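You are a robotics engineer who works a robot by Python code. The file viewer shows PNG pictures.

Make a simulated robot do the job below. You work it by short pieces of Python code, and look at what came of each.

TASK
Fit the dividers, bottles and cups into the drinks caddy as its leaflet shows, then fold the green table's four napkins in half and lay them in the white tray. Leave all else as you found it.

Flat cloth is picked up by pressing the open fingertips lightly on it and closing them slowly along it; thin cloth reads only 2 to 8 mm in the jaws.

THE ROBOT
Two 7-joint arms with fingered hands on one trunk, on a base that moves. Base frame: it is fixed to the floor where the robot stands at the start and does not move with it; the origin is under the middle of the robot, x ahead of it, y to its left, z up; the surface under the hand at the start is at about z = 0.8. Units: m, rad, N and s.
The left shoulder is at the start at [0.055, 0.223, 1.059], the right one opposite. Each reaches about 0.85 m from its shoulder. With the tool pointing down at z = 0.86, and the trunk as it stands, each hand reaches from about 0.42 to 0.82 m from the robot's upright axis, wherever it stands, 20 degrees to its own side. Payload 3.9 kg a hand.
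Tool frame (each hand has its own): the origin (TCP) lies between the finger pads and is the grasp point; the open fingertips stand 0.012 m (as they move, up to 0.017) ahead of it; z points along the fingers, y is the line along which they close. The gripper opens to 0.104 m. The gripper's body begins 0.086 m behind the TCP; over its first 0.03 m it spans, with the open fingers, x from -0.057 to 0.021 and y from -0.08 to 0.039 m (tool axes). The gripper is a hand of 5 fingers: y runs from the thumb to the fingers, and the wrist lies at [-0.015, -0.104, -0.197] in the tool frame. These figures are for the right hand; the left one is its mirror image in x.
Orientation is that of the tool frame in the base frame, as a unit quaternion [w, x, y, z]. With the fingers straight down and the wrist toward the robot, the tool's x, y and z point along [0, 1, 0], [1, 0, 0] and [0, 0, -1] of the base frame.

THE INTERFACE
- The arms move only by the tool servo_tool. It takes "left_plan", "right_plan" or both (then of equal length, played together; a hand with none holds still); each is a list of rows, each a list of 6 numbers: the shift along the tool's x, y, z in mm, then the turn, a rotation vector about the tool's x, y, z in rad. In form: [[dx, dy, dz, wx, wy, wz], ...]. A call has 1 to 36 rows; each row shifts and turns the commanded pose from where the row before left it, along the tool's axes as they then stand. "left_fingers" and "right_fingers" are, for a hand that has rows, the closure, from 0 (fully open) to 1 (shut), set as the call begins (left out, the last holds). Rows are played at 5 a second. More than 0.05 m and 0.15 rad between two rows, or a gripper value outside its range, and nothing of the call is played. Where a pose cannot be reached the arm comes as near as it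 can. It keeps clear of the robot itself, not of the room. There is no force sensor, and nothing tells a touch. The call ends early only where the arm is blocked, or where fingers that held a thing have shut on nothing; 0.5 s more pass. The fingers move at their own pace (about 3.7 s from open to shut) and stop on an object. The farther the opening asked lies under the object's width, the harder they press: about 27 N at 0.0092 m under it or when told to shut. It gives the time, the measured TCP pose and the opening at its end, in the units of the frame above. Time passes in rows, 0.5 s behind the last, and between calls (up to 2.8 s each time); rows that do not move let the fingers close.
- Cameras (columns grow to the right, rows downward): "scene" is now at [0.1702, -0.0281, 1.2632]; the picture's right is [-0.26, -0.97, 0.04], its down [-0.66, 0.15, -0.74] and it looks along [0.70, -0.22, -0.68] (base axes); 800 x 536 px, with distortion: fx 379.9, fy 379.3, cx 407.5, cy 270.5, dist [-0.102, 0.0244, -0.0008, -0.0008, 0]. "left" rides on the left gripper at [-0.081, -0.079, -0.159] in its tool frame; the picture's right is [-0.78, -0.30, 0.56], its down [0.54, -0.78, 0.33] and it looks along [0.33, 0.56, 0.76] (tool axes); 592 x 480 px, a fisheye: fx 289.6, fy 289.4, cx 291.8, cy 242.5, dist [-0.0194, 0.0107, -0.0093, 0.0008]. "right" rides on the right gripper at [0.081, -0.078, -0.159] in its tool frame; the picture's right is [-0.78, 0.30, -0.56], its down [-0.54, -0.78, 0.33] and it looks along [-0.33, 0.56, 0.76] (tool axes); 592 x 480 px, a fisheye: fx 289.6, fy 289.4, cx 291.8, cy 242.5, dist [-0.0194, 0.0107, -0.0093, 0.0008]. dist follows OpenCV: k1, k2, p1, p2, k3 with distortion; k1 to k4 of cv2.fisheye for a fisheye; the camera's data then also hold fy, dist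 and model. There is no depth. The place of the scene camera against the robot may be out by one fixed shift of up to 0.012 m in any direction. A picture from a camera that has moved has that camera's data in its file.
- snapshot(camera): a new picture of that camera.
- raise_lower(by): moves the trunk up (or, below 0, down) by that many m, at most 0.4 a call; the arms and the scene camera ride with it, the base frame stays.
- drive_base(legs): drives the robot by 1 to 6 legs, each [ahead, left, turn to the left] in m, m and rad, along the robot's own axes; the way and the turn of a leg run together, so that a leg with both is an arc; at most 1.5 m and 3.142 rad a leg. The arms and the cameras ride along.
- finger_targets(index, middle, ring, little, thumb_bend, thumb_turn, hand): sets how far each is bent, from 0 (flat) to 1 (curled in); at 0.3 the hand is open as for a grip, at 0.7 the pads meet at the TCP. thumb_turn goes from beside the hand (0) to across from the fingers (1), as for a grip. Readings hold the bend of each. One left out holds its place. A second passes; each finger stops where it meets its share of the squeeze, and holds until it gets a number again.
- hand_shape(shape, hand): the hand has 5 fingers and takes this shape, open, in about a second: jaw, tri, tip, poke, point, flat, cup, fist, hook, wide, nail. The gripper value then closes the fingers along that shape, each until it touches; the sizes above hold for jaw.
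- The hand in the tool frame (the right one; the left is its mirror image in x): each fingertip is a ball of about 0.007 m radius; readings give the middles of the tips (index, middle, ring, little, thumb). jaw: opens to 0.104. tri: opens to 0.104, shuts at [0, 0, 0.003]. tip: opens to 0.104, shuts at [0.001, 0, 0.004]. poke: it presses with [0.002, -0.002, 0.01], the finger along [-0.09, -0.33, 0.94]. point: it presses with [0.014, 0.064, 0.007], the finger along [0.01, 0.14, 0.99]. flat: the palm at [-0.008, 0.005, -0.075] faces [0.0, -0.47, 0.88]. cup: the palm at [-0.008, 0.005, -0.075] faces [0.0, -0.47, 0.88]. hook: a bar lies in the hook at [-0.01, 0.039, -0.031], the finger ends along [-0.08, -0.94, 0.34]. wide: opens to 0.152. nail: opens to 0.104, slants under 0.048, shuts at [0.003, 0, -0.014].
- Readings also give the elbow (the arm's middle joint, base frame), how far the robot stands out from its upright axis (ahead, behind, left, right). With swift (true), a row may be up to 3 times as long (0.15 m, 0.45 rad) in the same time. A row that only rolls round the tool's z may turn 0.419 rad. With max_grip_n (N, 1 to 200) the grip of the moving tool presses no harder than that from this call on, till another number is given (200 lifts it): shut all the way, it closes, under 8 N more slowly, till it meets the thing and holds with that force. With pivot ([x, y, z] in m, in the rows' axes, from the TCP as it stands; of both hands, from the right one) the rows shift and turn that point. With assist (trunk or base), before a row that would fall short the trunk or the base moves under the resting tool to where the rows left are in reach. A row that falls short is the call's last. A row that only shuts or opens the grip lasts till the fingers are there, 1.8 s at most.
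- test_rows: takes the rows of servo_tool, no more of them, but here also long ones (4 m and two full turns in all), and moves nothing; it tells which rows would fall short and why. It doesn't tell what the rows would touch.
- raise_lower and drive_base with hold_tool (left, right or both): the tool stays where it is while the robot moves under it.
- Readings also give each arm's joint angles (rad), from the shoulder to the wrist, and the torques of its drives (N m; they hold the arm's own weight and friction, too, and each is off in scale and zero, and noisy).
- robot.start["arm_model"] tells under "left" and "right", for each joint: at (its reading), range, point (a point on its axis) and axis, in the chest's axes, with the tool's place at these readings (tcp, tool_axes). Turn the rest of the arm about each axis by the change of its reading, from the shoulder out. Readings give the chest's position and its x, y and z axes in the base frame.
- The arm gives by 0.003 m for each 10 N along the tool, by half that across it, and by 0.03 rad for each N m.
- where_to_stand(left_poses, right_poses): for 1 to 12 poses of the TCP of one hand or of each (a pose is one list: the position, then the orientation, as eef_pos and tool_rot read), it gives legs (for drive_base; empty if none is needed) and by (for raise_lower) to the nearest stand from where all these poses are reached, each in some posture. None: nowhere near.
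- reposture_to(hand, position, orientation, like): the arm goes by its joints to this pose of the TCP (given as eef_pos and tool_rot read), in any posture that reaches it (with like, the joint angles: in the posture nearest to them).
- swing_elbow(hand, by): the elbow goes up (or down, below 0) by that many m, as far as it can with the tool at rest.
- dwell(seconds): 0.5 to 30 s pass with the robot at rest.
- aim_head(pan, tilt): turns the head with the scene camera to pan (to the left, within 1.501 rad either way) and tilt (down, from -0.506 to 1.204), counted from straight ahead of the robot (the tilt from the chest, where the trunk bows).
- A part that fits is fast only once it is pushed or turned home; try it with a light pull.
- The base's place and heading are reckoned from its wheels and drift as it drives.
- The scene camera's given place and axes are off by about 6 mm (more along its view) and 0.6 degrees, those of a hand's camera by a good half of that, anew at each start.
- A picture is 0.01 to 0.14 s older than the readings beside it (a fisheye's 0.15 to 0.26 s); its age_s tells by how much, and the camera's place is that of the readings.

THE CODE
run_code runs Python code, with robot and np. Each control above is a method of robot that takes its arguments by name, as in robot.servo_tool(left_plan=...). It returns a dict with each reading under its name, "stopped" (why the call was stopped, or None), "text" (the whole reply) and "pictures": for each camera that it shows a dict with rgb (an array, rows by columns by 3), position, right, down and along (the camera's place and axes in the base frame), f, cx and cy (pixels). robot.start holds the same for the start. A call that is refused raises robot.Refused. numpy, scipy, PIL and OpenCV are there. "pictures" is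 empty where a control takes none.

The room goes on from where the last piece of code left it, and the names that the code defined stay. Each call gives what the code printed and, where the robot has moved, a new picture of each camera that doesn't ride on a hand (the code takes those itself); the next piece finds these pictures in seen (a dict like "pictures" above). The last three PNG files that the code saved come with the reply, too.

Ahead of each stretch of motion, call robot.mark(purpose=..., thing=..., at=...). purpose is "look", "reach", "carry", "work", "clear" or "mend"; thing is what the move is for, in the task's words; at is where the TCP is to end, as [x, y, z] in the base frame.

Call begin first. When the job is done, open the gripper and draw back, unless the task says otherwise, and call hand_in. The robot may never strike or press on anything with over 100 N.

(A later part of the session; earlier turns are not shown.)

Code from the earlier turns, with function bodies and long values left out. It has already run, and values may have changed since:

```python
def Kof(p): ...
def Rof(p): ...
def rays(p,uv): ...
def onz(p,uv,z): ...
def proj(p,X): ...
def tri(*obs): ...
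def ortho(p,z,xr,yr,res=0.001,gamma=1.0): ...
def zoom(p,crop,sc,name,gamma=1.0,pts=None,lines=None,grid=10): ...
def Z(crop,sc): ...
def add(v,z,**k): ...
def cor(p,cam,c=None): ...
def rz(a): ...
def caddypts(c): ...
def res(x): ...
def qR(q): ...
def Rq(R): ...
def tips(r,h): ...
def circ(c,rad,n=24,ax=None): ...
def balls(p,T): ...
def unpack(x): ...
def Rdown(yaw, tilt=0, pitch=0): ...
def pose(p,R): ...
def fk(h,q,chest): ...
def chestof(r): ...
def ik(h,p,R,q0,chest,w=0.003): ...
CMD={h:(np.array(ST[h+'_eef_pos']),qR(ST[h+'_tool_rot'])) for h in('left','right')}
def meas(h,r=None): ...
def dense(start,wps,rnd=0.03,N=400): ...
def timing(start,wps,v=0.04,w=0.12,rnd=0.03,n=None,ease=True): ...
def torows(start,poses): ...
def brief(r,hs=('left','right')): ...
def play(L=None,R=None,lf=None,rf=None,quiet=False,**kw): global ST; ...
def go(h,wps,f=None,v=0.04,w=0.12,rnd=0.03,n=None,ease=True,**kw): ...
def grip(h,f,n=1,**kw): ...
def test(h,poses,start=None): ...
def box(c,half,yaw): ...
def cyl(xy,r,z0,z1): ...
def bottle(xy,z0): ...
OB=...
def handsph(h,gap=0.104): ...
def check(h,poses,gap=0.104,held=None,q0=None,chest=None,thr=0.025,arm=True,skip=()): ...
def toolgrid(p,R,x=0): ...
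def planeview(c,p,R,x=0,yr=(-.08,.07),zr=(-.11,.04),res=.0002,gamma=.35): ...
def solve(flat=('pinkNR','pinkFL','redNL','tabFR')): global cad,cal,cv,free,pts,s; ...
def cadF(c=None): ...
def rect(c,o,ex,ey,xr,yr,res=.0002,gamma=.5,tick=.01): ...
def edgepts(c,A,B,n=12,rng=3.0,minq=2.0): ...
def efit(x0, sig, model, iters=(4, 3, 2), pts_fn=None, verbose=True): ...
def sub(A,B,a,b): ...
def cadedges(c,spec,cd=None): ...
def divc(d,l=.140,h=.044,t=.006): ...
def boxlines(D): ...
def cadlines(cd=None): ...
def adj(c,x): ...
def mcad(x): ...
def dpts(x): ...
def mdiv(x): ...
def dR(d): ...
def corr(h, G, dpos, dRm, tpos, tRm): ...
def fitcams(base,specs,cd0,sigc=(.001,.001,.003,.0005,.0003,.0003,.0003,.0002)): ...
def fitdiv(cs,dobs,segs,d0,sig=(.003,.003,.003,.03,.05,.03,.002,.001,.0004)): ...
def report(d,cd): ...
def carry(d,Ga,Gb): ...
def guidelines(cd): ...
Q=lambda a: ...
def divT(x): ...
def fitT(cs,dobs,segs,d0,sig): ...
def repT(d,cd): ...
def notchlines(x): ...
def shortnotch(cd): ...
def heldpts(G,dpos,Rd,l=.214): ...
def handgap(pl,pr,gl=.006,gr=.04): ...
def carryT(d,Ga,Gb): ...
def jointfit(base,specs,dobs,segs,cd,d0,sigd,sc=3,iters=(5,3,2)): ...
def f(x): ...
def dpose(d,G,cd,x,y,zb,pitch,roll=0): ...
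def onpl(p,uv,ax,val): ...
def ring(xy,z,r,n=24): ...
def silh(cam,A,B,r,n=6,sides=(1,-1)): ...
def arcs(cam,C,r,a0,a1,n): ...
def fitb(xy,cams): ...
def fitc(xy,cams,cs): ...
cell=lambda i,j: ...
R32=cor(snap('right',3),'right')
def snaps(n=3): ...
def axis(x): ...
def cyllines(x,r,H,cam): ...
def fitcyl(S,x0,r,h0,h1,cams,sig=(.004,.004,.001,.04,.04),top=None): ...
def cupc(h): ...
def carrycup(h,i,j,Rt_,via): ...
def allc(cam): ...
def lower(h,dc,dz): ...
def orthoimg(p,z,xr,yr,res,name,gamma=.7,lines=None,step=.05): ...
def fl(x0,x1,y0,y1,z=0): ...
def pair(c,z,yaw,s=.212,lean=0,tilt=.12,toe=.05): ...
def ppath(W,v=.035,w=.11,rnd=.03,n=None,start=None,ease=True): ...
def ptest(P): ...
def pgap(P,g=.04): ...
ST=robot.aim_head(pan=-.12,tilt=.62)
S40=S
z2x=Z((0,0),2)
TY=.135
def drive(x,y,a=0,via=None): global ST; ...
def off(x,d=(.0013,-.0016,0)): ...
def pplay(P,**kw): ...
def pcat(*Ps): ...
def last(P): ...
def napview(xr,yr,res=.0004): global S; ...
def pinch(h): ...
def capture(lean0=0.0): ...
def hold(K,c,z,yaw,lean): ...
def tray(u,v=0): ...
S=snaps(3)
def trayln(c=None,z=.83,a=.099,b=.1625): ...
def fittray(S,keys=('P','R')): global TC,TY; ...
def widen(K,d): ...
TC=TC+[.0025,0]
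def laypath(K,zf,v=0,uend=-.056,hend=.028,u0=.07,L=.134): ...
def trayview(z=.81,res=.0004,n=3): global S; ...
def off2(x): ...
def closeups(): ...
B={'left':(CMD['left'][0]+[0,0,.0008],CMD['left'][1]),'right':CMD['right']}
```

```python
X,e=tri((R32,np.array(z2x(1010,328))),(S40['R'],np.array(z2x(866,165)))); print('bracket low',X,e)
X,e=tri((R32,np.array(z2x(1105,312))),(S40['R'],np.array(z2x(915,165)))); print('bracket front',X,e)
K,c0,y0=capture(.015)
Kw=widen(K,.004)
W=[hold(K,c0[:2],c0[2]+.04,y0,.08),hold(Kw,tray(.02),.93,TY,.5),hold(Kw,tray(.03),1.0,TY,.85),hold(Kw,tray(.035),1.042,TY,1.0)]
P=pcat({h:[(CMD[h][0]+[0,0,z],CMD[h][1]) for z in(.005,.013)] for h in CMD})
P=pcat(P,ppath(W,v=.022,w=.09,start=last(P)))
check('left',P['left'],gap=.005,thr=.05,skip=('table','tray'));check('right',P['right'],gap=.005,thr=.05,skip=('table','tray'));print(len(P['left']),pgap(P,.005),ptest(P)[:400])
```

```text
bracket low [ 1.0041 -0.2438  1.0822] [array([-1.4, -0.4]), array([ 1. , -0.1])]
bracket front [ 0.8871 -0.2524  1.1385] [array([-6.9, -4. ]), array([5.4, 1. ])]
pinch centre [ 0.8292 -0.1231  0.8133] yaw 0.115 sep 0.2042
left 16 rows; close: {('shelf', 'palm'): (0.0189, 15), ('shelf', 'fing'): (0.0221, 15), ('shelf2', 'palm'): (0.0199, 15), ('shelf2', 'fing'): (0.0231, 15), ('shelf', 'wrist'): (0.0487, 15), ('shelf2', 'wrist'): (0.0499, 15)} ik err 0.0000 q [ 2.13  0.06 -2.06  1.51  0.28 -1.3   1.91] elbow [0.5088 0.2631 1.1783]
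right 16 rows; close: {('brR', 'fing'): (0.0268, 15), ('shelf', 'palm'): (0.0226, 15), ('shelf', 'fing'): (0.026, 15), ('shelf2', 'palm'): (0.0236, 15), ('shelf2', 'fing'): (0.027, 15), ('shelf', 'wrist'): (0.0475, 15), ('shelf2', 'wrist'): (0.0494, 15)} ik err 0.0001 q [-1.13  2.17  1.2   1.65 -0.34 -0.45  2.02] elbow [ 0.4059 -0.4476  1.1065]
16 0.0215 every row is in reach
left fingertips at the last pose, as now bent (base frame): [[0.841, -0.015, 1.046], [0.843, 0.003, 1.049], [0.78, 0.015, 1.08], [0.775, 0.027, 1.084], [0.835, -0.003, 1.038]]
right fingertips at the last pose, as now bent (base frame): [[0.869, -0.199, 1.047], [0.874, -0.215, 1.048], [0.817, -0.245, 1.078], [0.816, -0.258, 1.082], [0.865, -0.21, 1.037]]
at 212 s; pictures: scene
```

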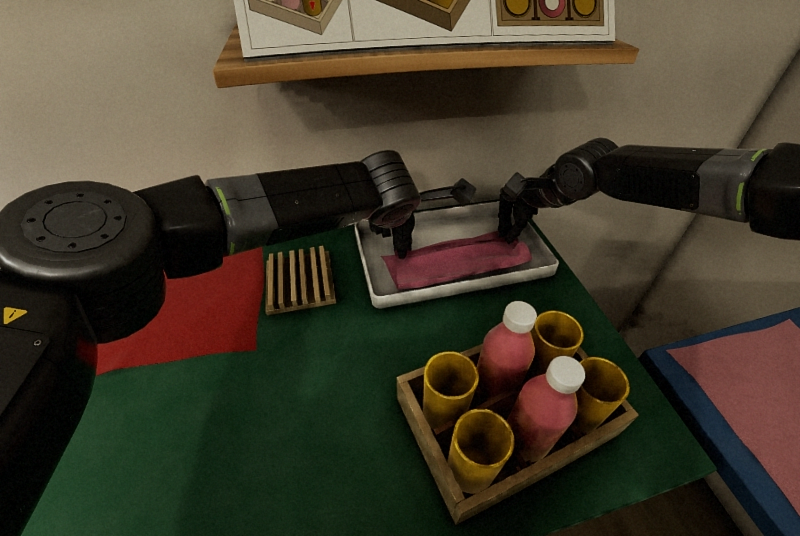

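```python
robot.mark(purpose='work',thing='pink napkin',at=[float(x) for x in P['left'][5][0]])
pplay({h:P[h][:6] for h in P})
print(ST['left_fingertips'],ST['right_fingertips'])
```

```text
left pos [ 0.8223 -0.0154  0.8878] err mm [-1.8  4.2  1.6] rot err [0.005 0.005 0.001] gap 0.0 elbow [0.521, 0.26, 1.135] 
   q [1.983, 0.054, -1.983, 1.274, 1.005, -0.988, 1.497] tq [19.24, 1.57, 4.28, -1.55, -1.01, 0.08, -0.17]
right pos [ 0.848  -0.2185  0.888 ] err mm [-0.6  4.1  3.3] rot err [-0.003 -0.006  0.003] gap 0.0 elbow [0.447, -0.385, 1.17] 
   q [-0.918, 2.45, 0.71, 1.426, 1.496, -0.3, 0.705] tq [17.81, 2.73, 5.94, -3.1, -0.34, 0.81, 0.07]
[[-0.0096, 0.0004, 0.0035], [0.0077, 0.0027, 0.005], [0.0245, -0.0049, -0.0665], [0.0369, -0.006, -0.0708], [0.0014, -0.0088, 0.0043]] [[0.0089, 0.0024, 0.0046], [-0.0083, 0.0016, 0.0052], [-0.0254, -0.0046, -0.0658], [-0.037, -0.0057, -0.0699], [0.0002, -0.0101, 0.0039]]
at 214 s; pictures: scene
```

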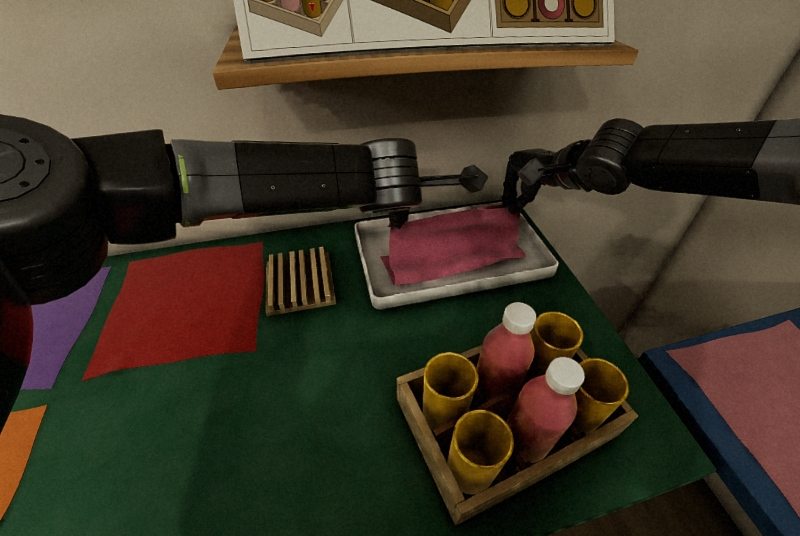

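```python
def hangview():
    global S
    S=snaps(2)
    zoom(S['L'],(180,80,592,480),3,'L.png',.6,grid=0)
    zoom(S['R'],(0,80,412,480),3,'R.png',.6,grid=0)
    zoom(S['P'],(300,80,600,320),4,'P.png',.6,grid=0)
hangview()
```

```text
at 215 s; pictures: L.png, R.png, P.png
```

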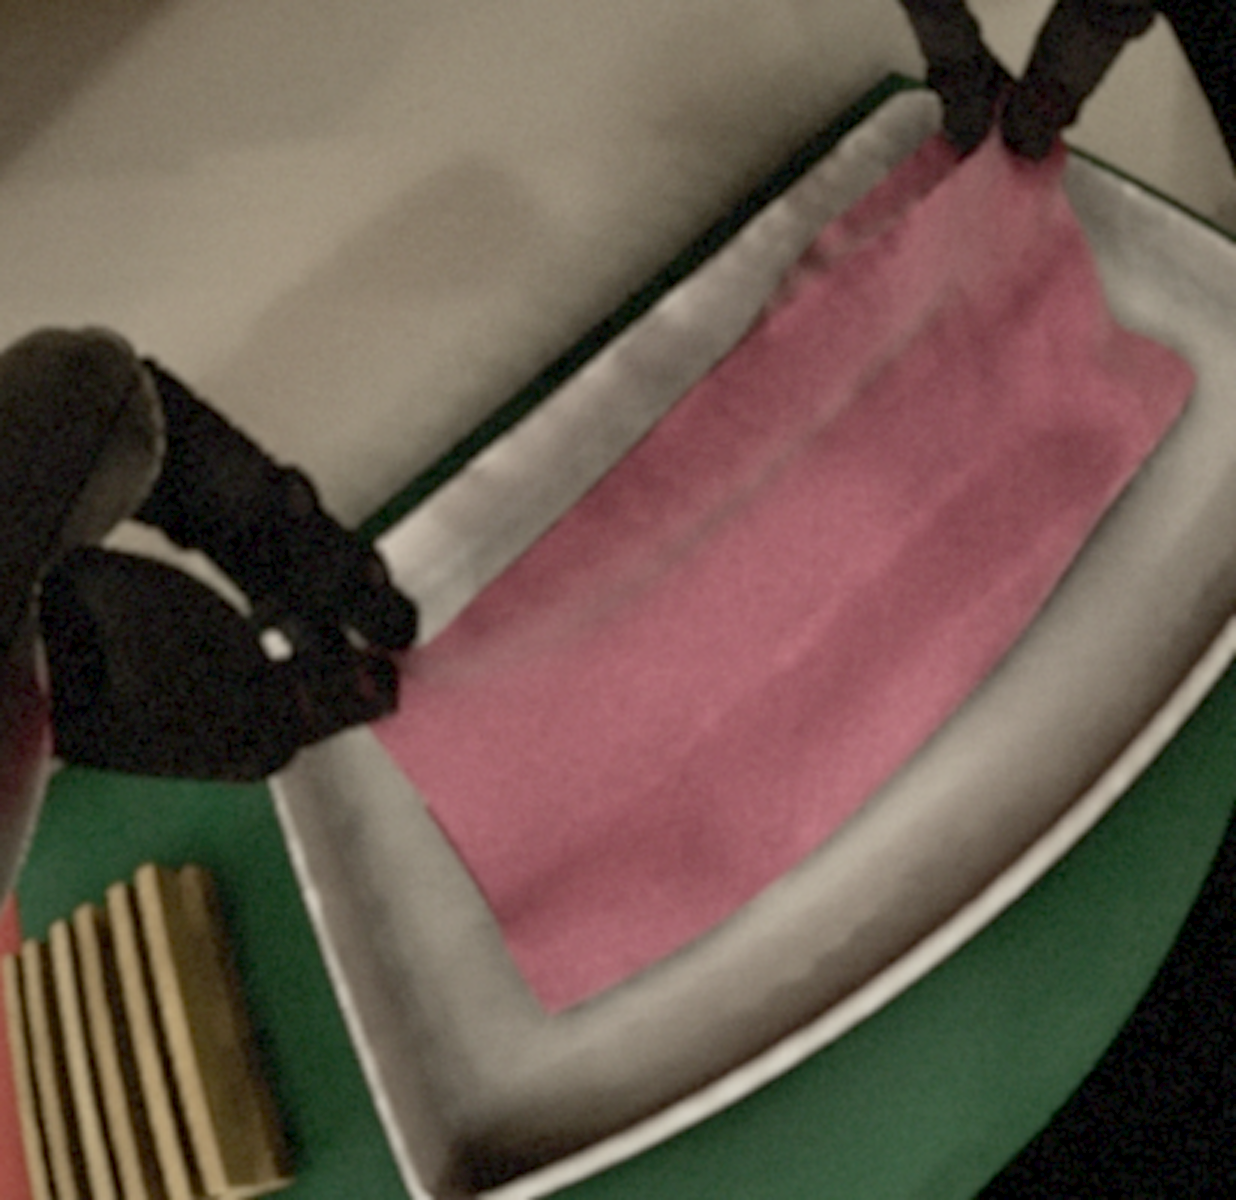

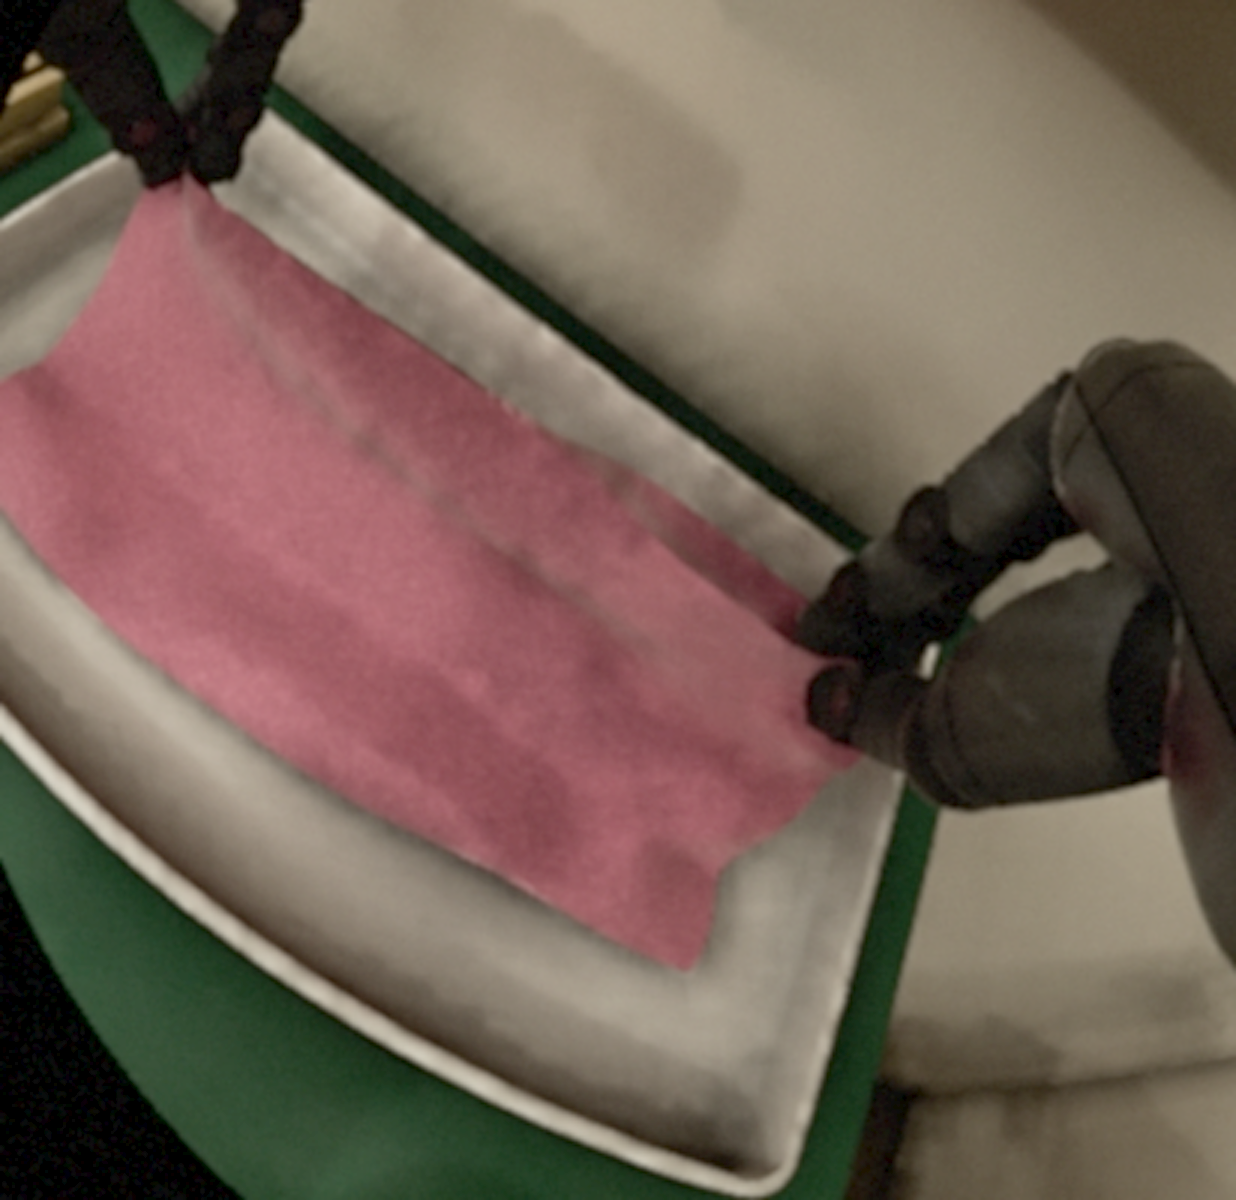

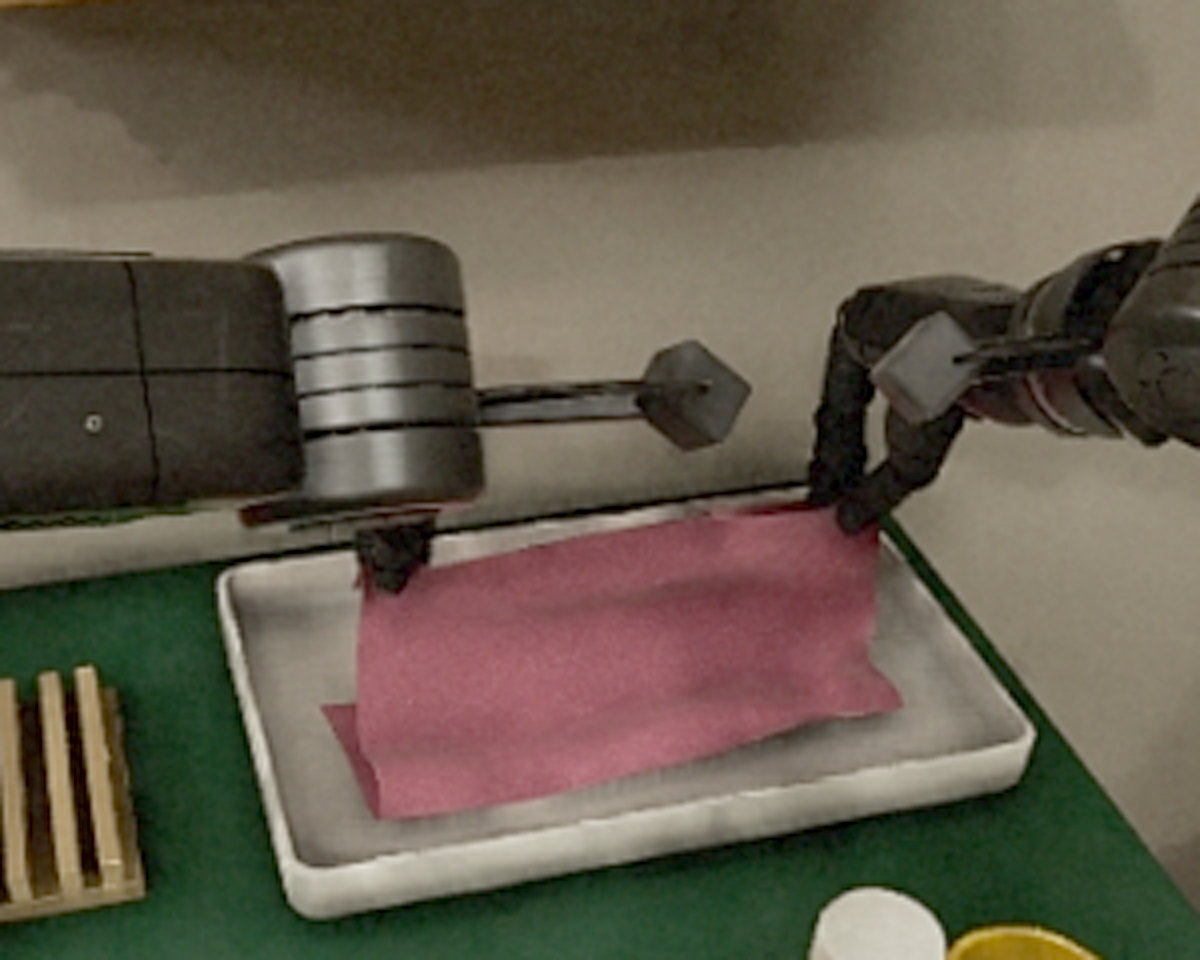

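```python
W=[hold(Kw,tray(.022),.94,TY,.55),hold(Kw,tray(.03),1.0,TY,.88),hold(Kw,tray(.035),1.039,TY,1.04)]
P=ppath(W,v=.022,w=.09)
check('left',P['left'],gap=.005,thr=.035,skip=('table','tray'));check('right',P['right'],gap=.005,thr=.035,skip=('table','tray')); t_=ptest(P); print(t_[:60]); assert t_.startswith('every')
robot.mark(purpose='work',thing='pink napkin',at=[float(x) for x in P['left'][-1][0]])
pplay(P)
print(ST['left_fingertips'],ST['right_fingertips'])
```

```text
left 11 rows; close: {('shelf', 'palm'): (0.0241, 10), ('shelf', 'fing'): (0.0269, 10), ('shelf2', 'palm'): (0.0251, 10), ('shelf2', 'fing'): (0.0279, 10)} ik err 0.0000 q [ 2.14  0.04 -2.12  1.52  0.25 -1.32  1.98] elbow [0.508  0.2559 1.1824]
right 11 rows; close: {('brR', 'fing'): (0.029, 10), ('shelf', 'palm'): (0.0277, 10), ('shelf2', 'palm'): (0.0287, 10), ('shelf', 'fing'): (0.0307, 10), ('shelf2', 'fing'): (0.0317, 10)} ik err 0.0001 q [-1.13  2.17  1.16  1.65 -0.48 -0.49  2.15] elbow [ 0.4072 -0.4471  1.1072]
every row is in reach
left fingertips at the last pose, as n
left pos [ 0.8365 -0.0051  1.0453] err mm [-2.1  3.6  1.7] rot err [ 0.004  0.006 -0.001] gap 0.0 elbow [0.513, 0.275, 1.164] 
   q [2.075, 0.098, -2.009, 1.546, 0.185, -1.347, 1.873] tq [18.57, 1.61, 4.06, -2.41, -1.13, -0.76, -0.13]
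right pos [ 0.8665 -0.2086  1.0448] err mm [-1.9  4.9  3.5] rot err [-0.001 -0.01   0.   ] gap 0.0 elbow [0.406, -0.447, 1.106] 
   q [-1.145, 2.169, 1.19, 1.674, -0.456, -0.504, 2.105] tq [15.89, 2.24, 7.9, -1.76, -0.4, -0.65, -0.02]
[[-0.0096, 0.0004, 0.0035], [0.008, 0.0033, 0.0045], [0.0245, -0.0049, -0.0665], [0.0369, -0.006, -0.0708], [0.0014, -0.0088, 0.0043]] [[0.0089, 0.0024, 0.0046], [-0.0083, 0.0016, 0.0052], [-0.0254, -0.0046, -0.0658], [-0.037, -0.0057, -0.0699], [0.0002, -0.0101, 0.0039]]
at 221 s; pictures: scene
```

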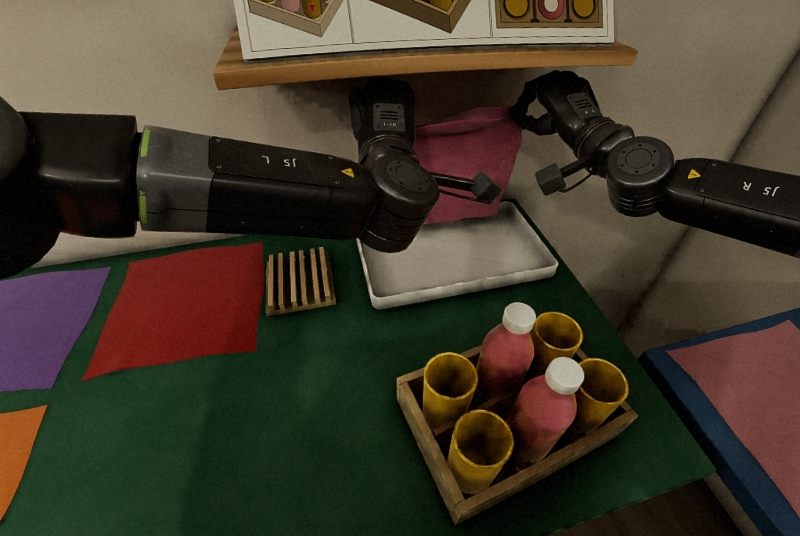

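```python
hangview()
```

```text
at 223 s; pictures: L.png, R.png, P.png
```

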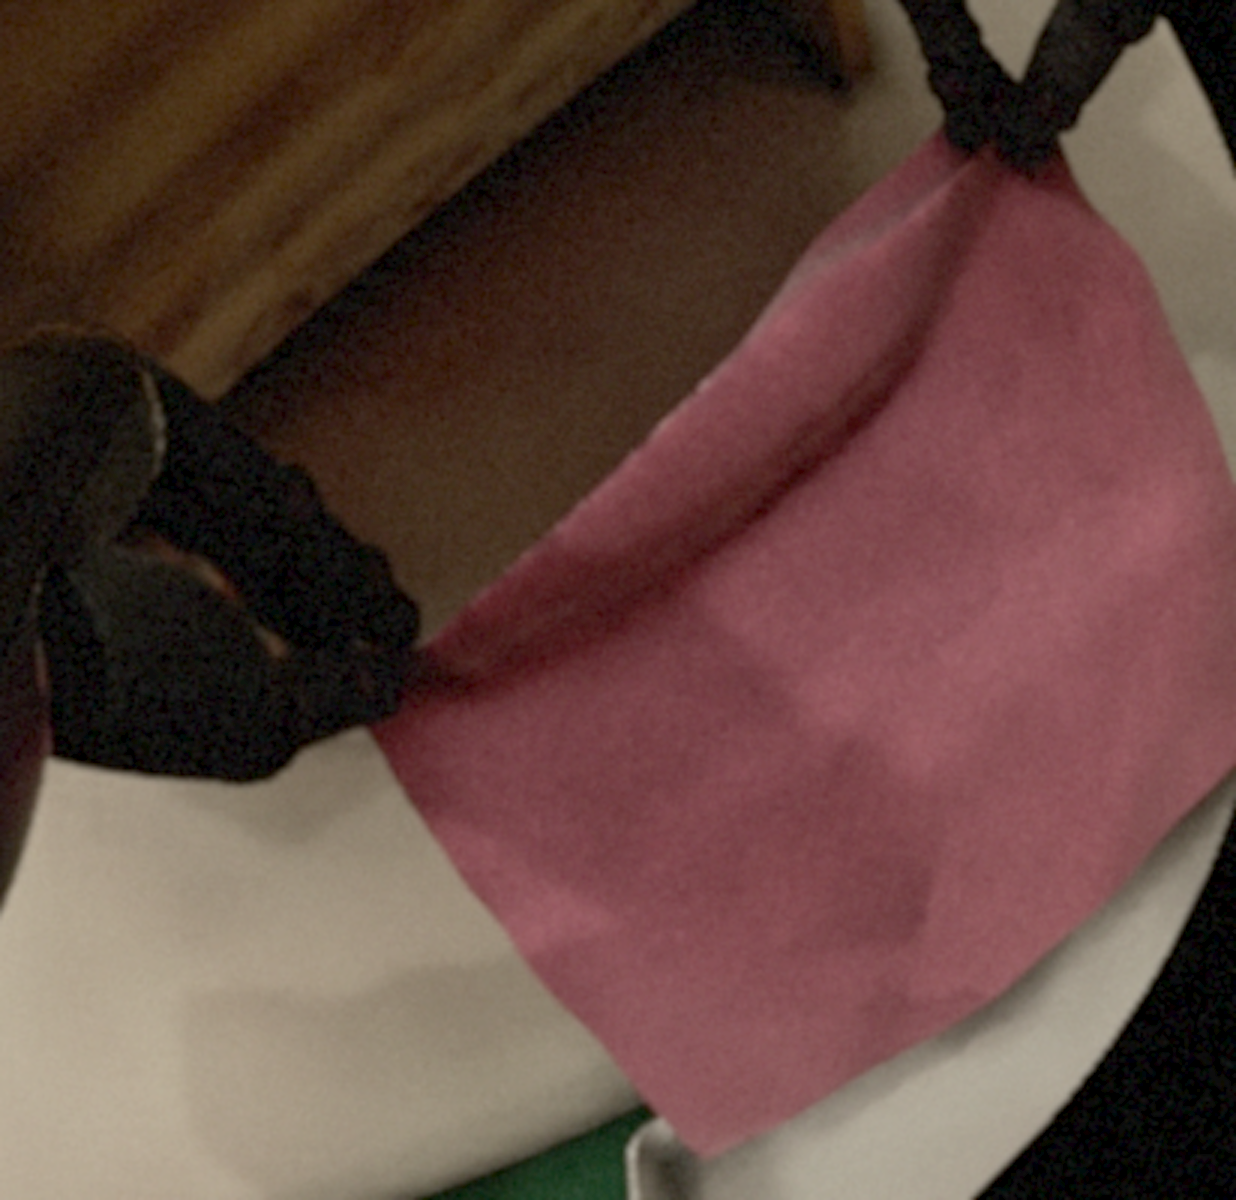

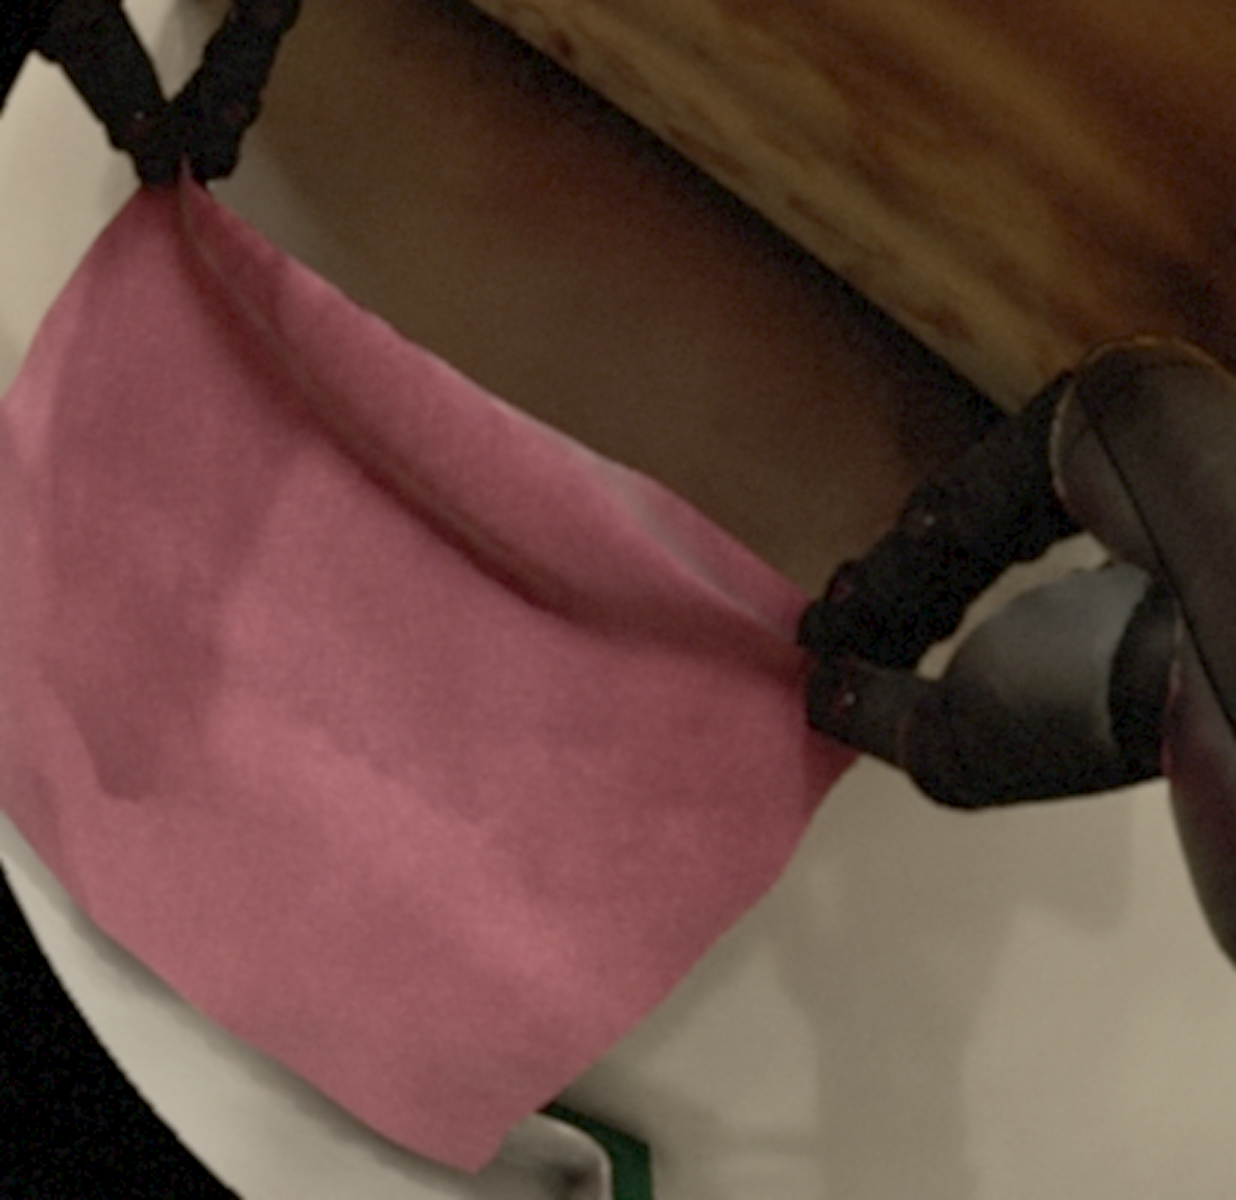

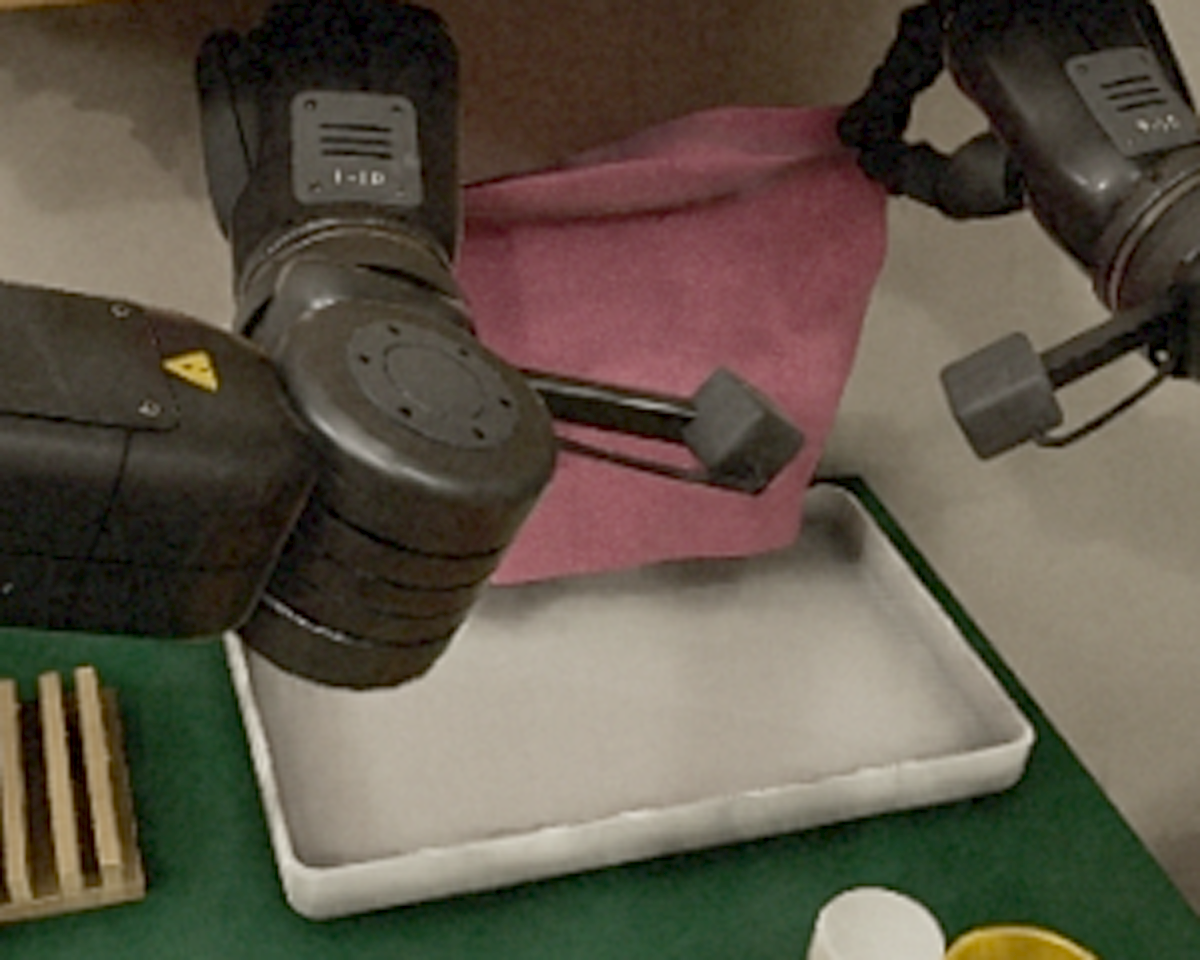

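```python
hangview()
print(pinch('left'),pinch('right'))
```

```text
[ 0.8382 -0.0042  1.0402] [ 0.8682 -0.2083  1.0391]
at 226 s; pictures: L.png, R.png, P.png
```

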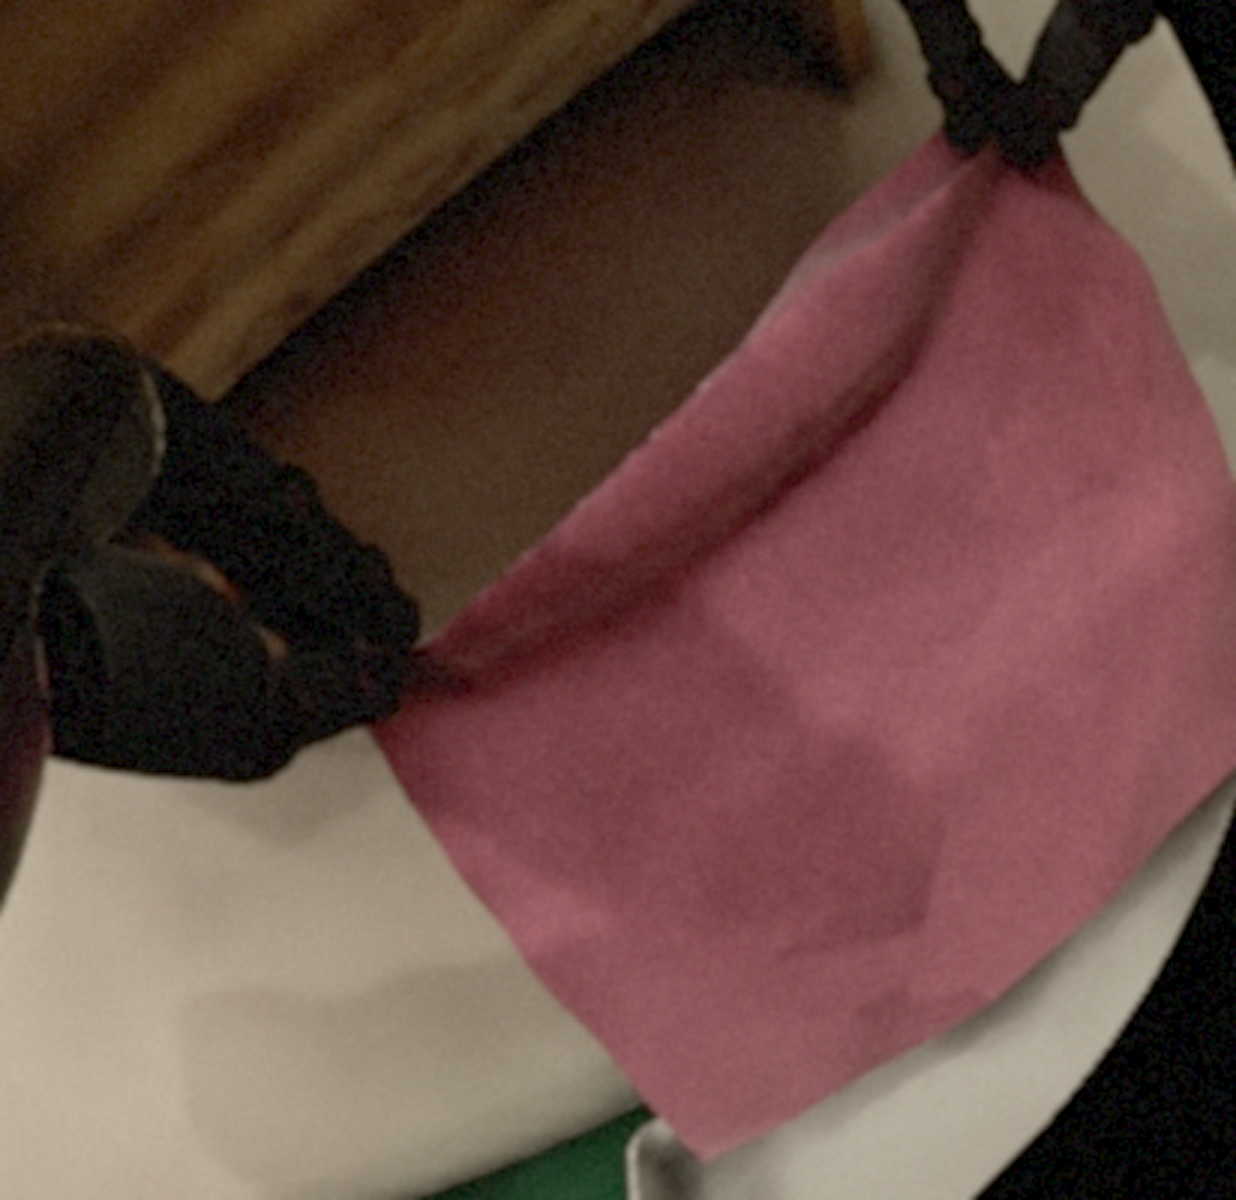

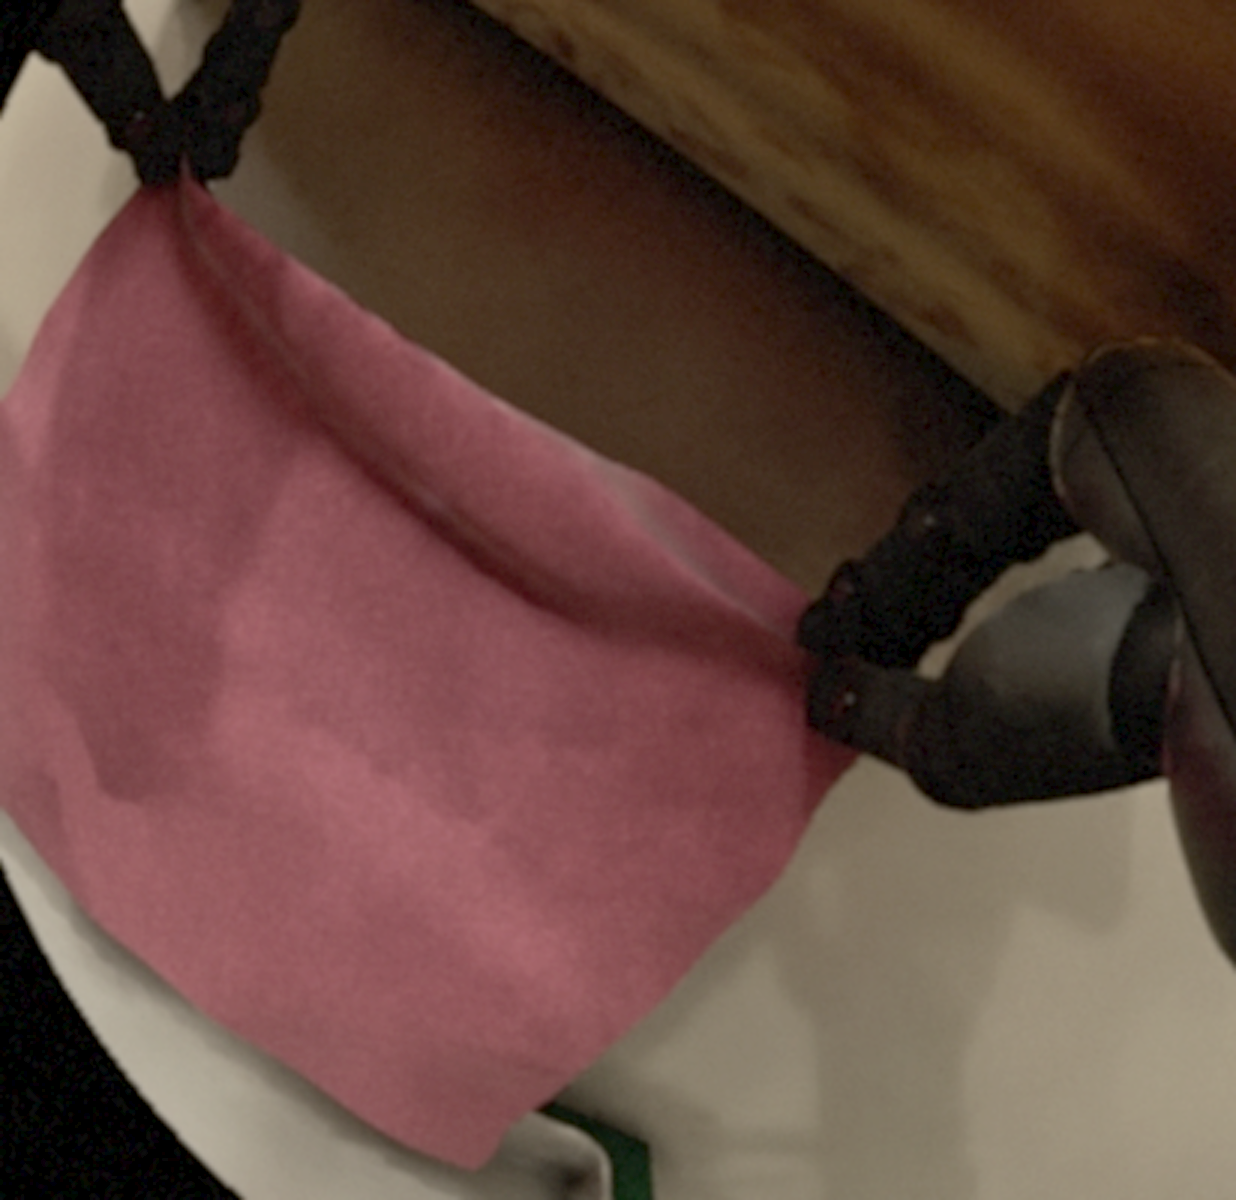

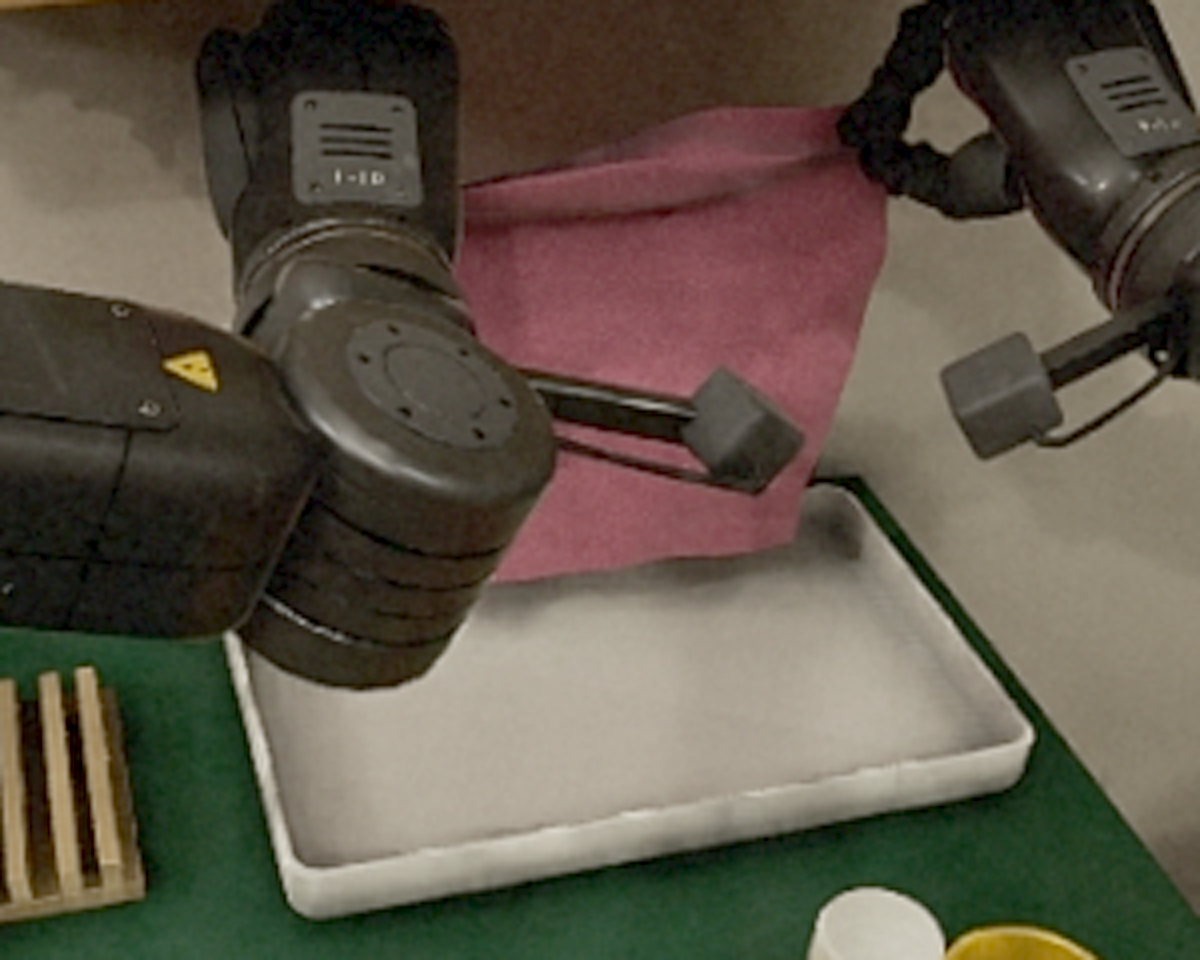

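```python
zL=Z((180,80),3); zR=Z((0,80),3); zP=Z((300,80),4)
def uv(X): return np.r_[rz(TY)[:2,:2].T@(np.array(X)[:2]-TC),X[2]]
X,e=tri((S['R'],zR(478,1168)),(S['P'],zP(795,543))); print('LR',X,uv(X),e)
for z in (.807,.812,.82,.83):
    print(z,'LL',uv(onz(S['L'],[zL(707,1160)],z)[0]), 'mid',uv(onz(S['L'],[zL(995,1000)],z)[0]),uv(onz(S['R'],[zR(90,915)],z)[0]), 'P',uv(onz(S['P'],[zP(500,582)],z)[0]))
print(uv(pinch('left')),uv(pinch('right')))
```

```text
LR [ 0.8858 -0.2165  0.8343] [ 0.054  -0.113   0.8343] [array([0.2, 0.6]), array([-0.2, -0.2])]
0.807 LL [0.0891 0.1407 0.807 ] mid [0.0779 0.0244 0.807 ] [0.0779 0.0378 0.807 ] P [0.0898 0.024  0.807 ]
0.812 LL [0.0842 0.1388 0.812 ] mid [0.0733 0.0248 0.812 ] [0.0733 0.0362 0.812 ] P [0.0836 0.026  0.812 ]
0.82 LL [0.0765 0.1356 0.82  ] mid [0.0659 0.0254 0.82  ] [0.066  0.0337 0.82  ] P [0.0737 0.0291 0.82  ]
0.83 LL [0.0668 0.1317 0.83  ] mid [0.0567 0.0263 0.83  ] [0.0569 0.0306 0.83  ] P [0.0613 0.033  0.83  ]
[0.0375 0.1039 1.0402] [ 0.0379 -0.1024  1.0391]
at 226 s; pictures: none, as the robot has not moved
```

```python
W=[hold(Kw,tray(.028),1.010,TY,.95),hold(Kw,tray(-.025),.948,TY,.66),hold(Kw,tray(-.068),.890,TY,.33)]
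P=ppath(W,v=.016,w=.06,rnd=.02)
print(len(P['left'])); print(ptest(P)[:600]); print(pgap(P,0.0))
for h in P: check(h,P[h],gap=0.0,thr=.03)
print(list(OB))
X,e=tri((S['R'],zR(640,470)),(S['P'],zP(715,108)),(S['L'],zL(800,265))); print('top kink',uv(X),e)
```

```text
15
every row is in reach
left fingertips at the last pose, as now bent (base frame): [[0.739, -0.029, 0.89], [0.741, -0.011, 0.891], [0.711, 0.006, 0.954], [0.709, 0.018, 0.959], [0.73, -0.018, 0.887]]
right fingertips at the last pose, as now bent (base frame): [[0.767, -0.214, 0.891], [0.772, -0.231, 0.889], [0.749, -0.256, 0.954], [0.749, -0.268, 0.957], [0.759, -0.226, 0.887]]
0.0255
left 15 rows; close: {('shelf', 'palm'): (0.0289, 0), ('shelf2', 'palm'): (0.0299, 0)} ik err 0.0000 q [ 1.94  0.13 -1.86  1.66  0.75 -1.3   1.73] elbow [0.5239 0.2841 1.1233]
right 15 rows; close: {} ik err 0.0000 q [-0.64  2.38  0.37  1.82  0.38 -0.24  1.87] elbow [ 0.3975 -0.4076  1.2166]
['table', 'wall', 'shelf', 'caddy', 'c1', 'c2', 'c3', 'c4', 'b1', 'b2', 'arch', 'tray', 'shelf2', 'brL', 'brR']
top kink [ 0.0596 -0.0403  1.0477] [array([0.3, 0.4]), array([-2.2,  0.5]), array([ 2. , -3.5])]
at 229 s; pictures: scene
```

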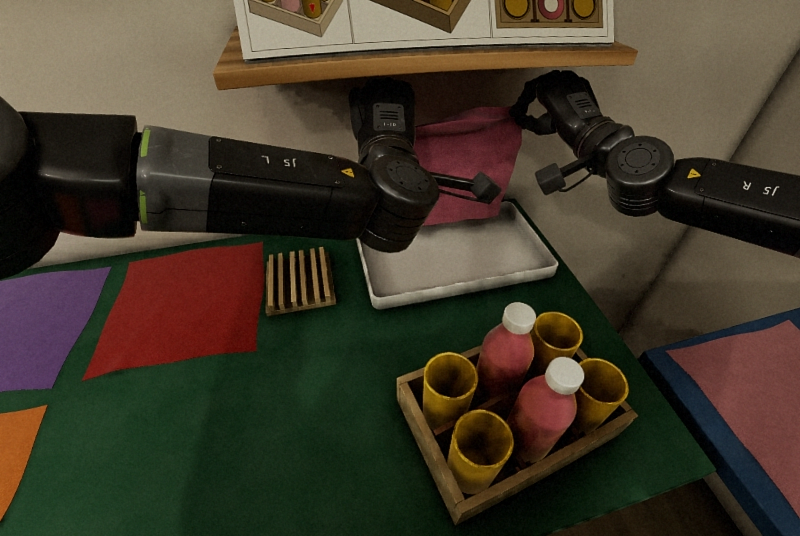

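```python
robot.mark(purpose='work',thing='pink napkin',at=[float(x) for x in W[-1]['right'][0]])
pplay(P,lf=1.0,rf=1.0,max_grip_n=7)
```

```text
left pos [ 0.7368 -0.0197  0.8933] err mm [-2.3  3.5  1.3] rot err [ 0.003  0.005 -0.002] gap 0.0 elbow [0.522, 0.29, 1.126] 
   q [1.95, 0.147, -1.857, 1.679, 0.763, -1.311, 1.731] tq [18.08, 1.52, 5.02, -1.22, -1.09, -0.4, -0.17]
right pos [ 0.767  -0.2239  0.8936] err mm [-0.4  4.3  3.3] rot err [-0.003 -0.009  0.004] gap 0.0 elbow [0.393, -0.413, 1.212] 
   q [-0.639, 2.353, 0.415, 1.838, 0.48, -0.271, 1.742] tq [13.49, 5.74, 5.61, -3.61, -0.36, -0.23, 0.01]
at 232 s; pictures: scene
```

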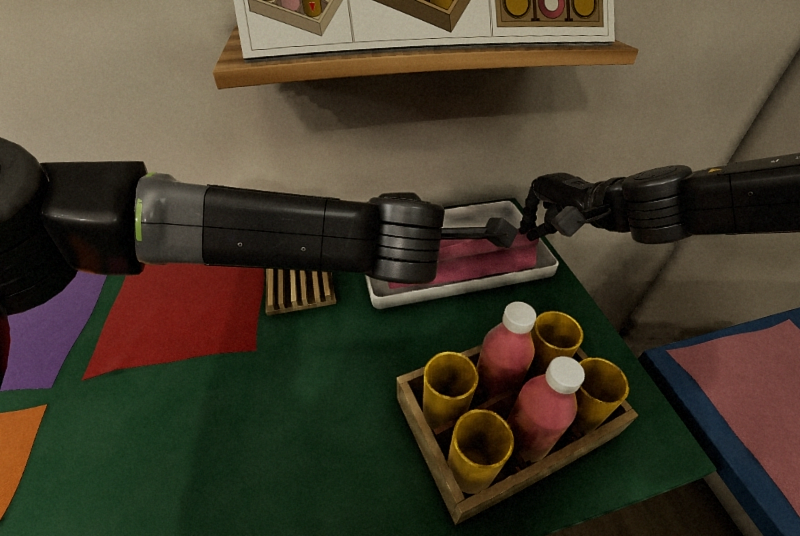

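```python
S=snaps(3)
zoom(S['L'],(180,80,592,480),3,'L.png',.6,grid=0)
zoom(S['R'],(0,80,412,480),3,'R.png',.6,grid=0)
zoom(S['P'],(300,120,600,360),4,'P.png',.6,grid=0)
```

```text
at 234 s; pictures: L.png, R.png, P.png
```

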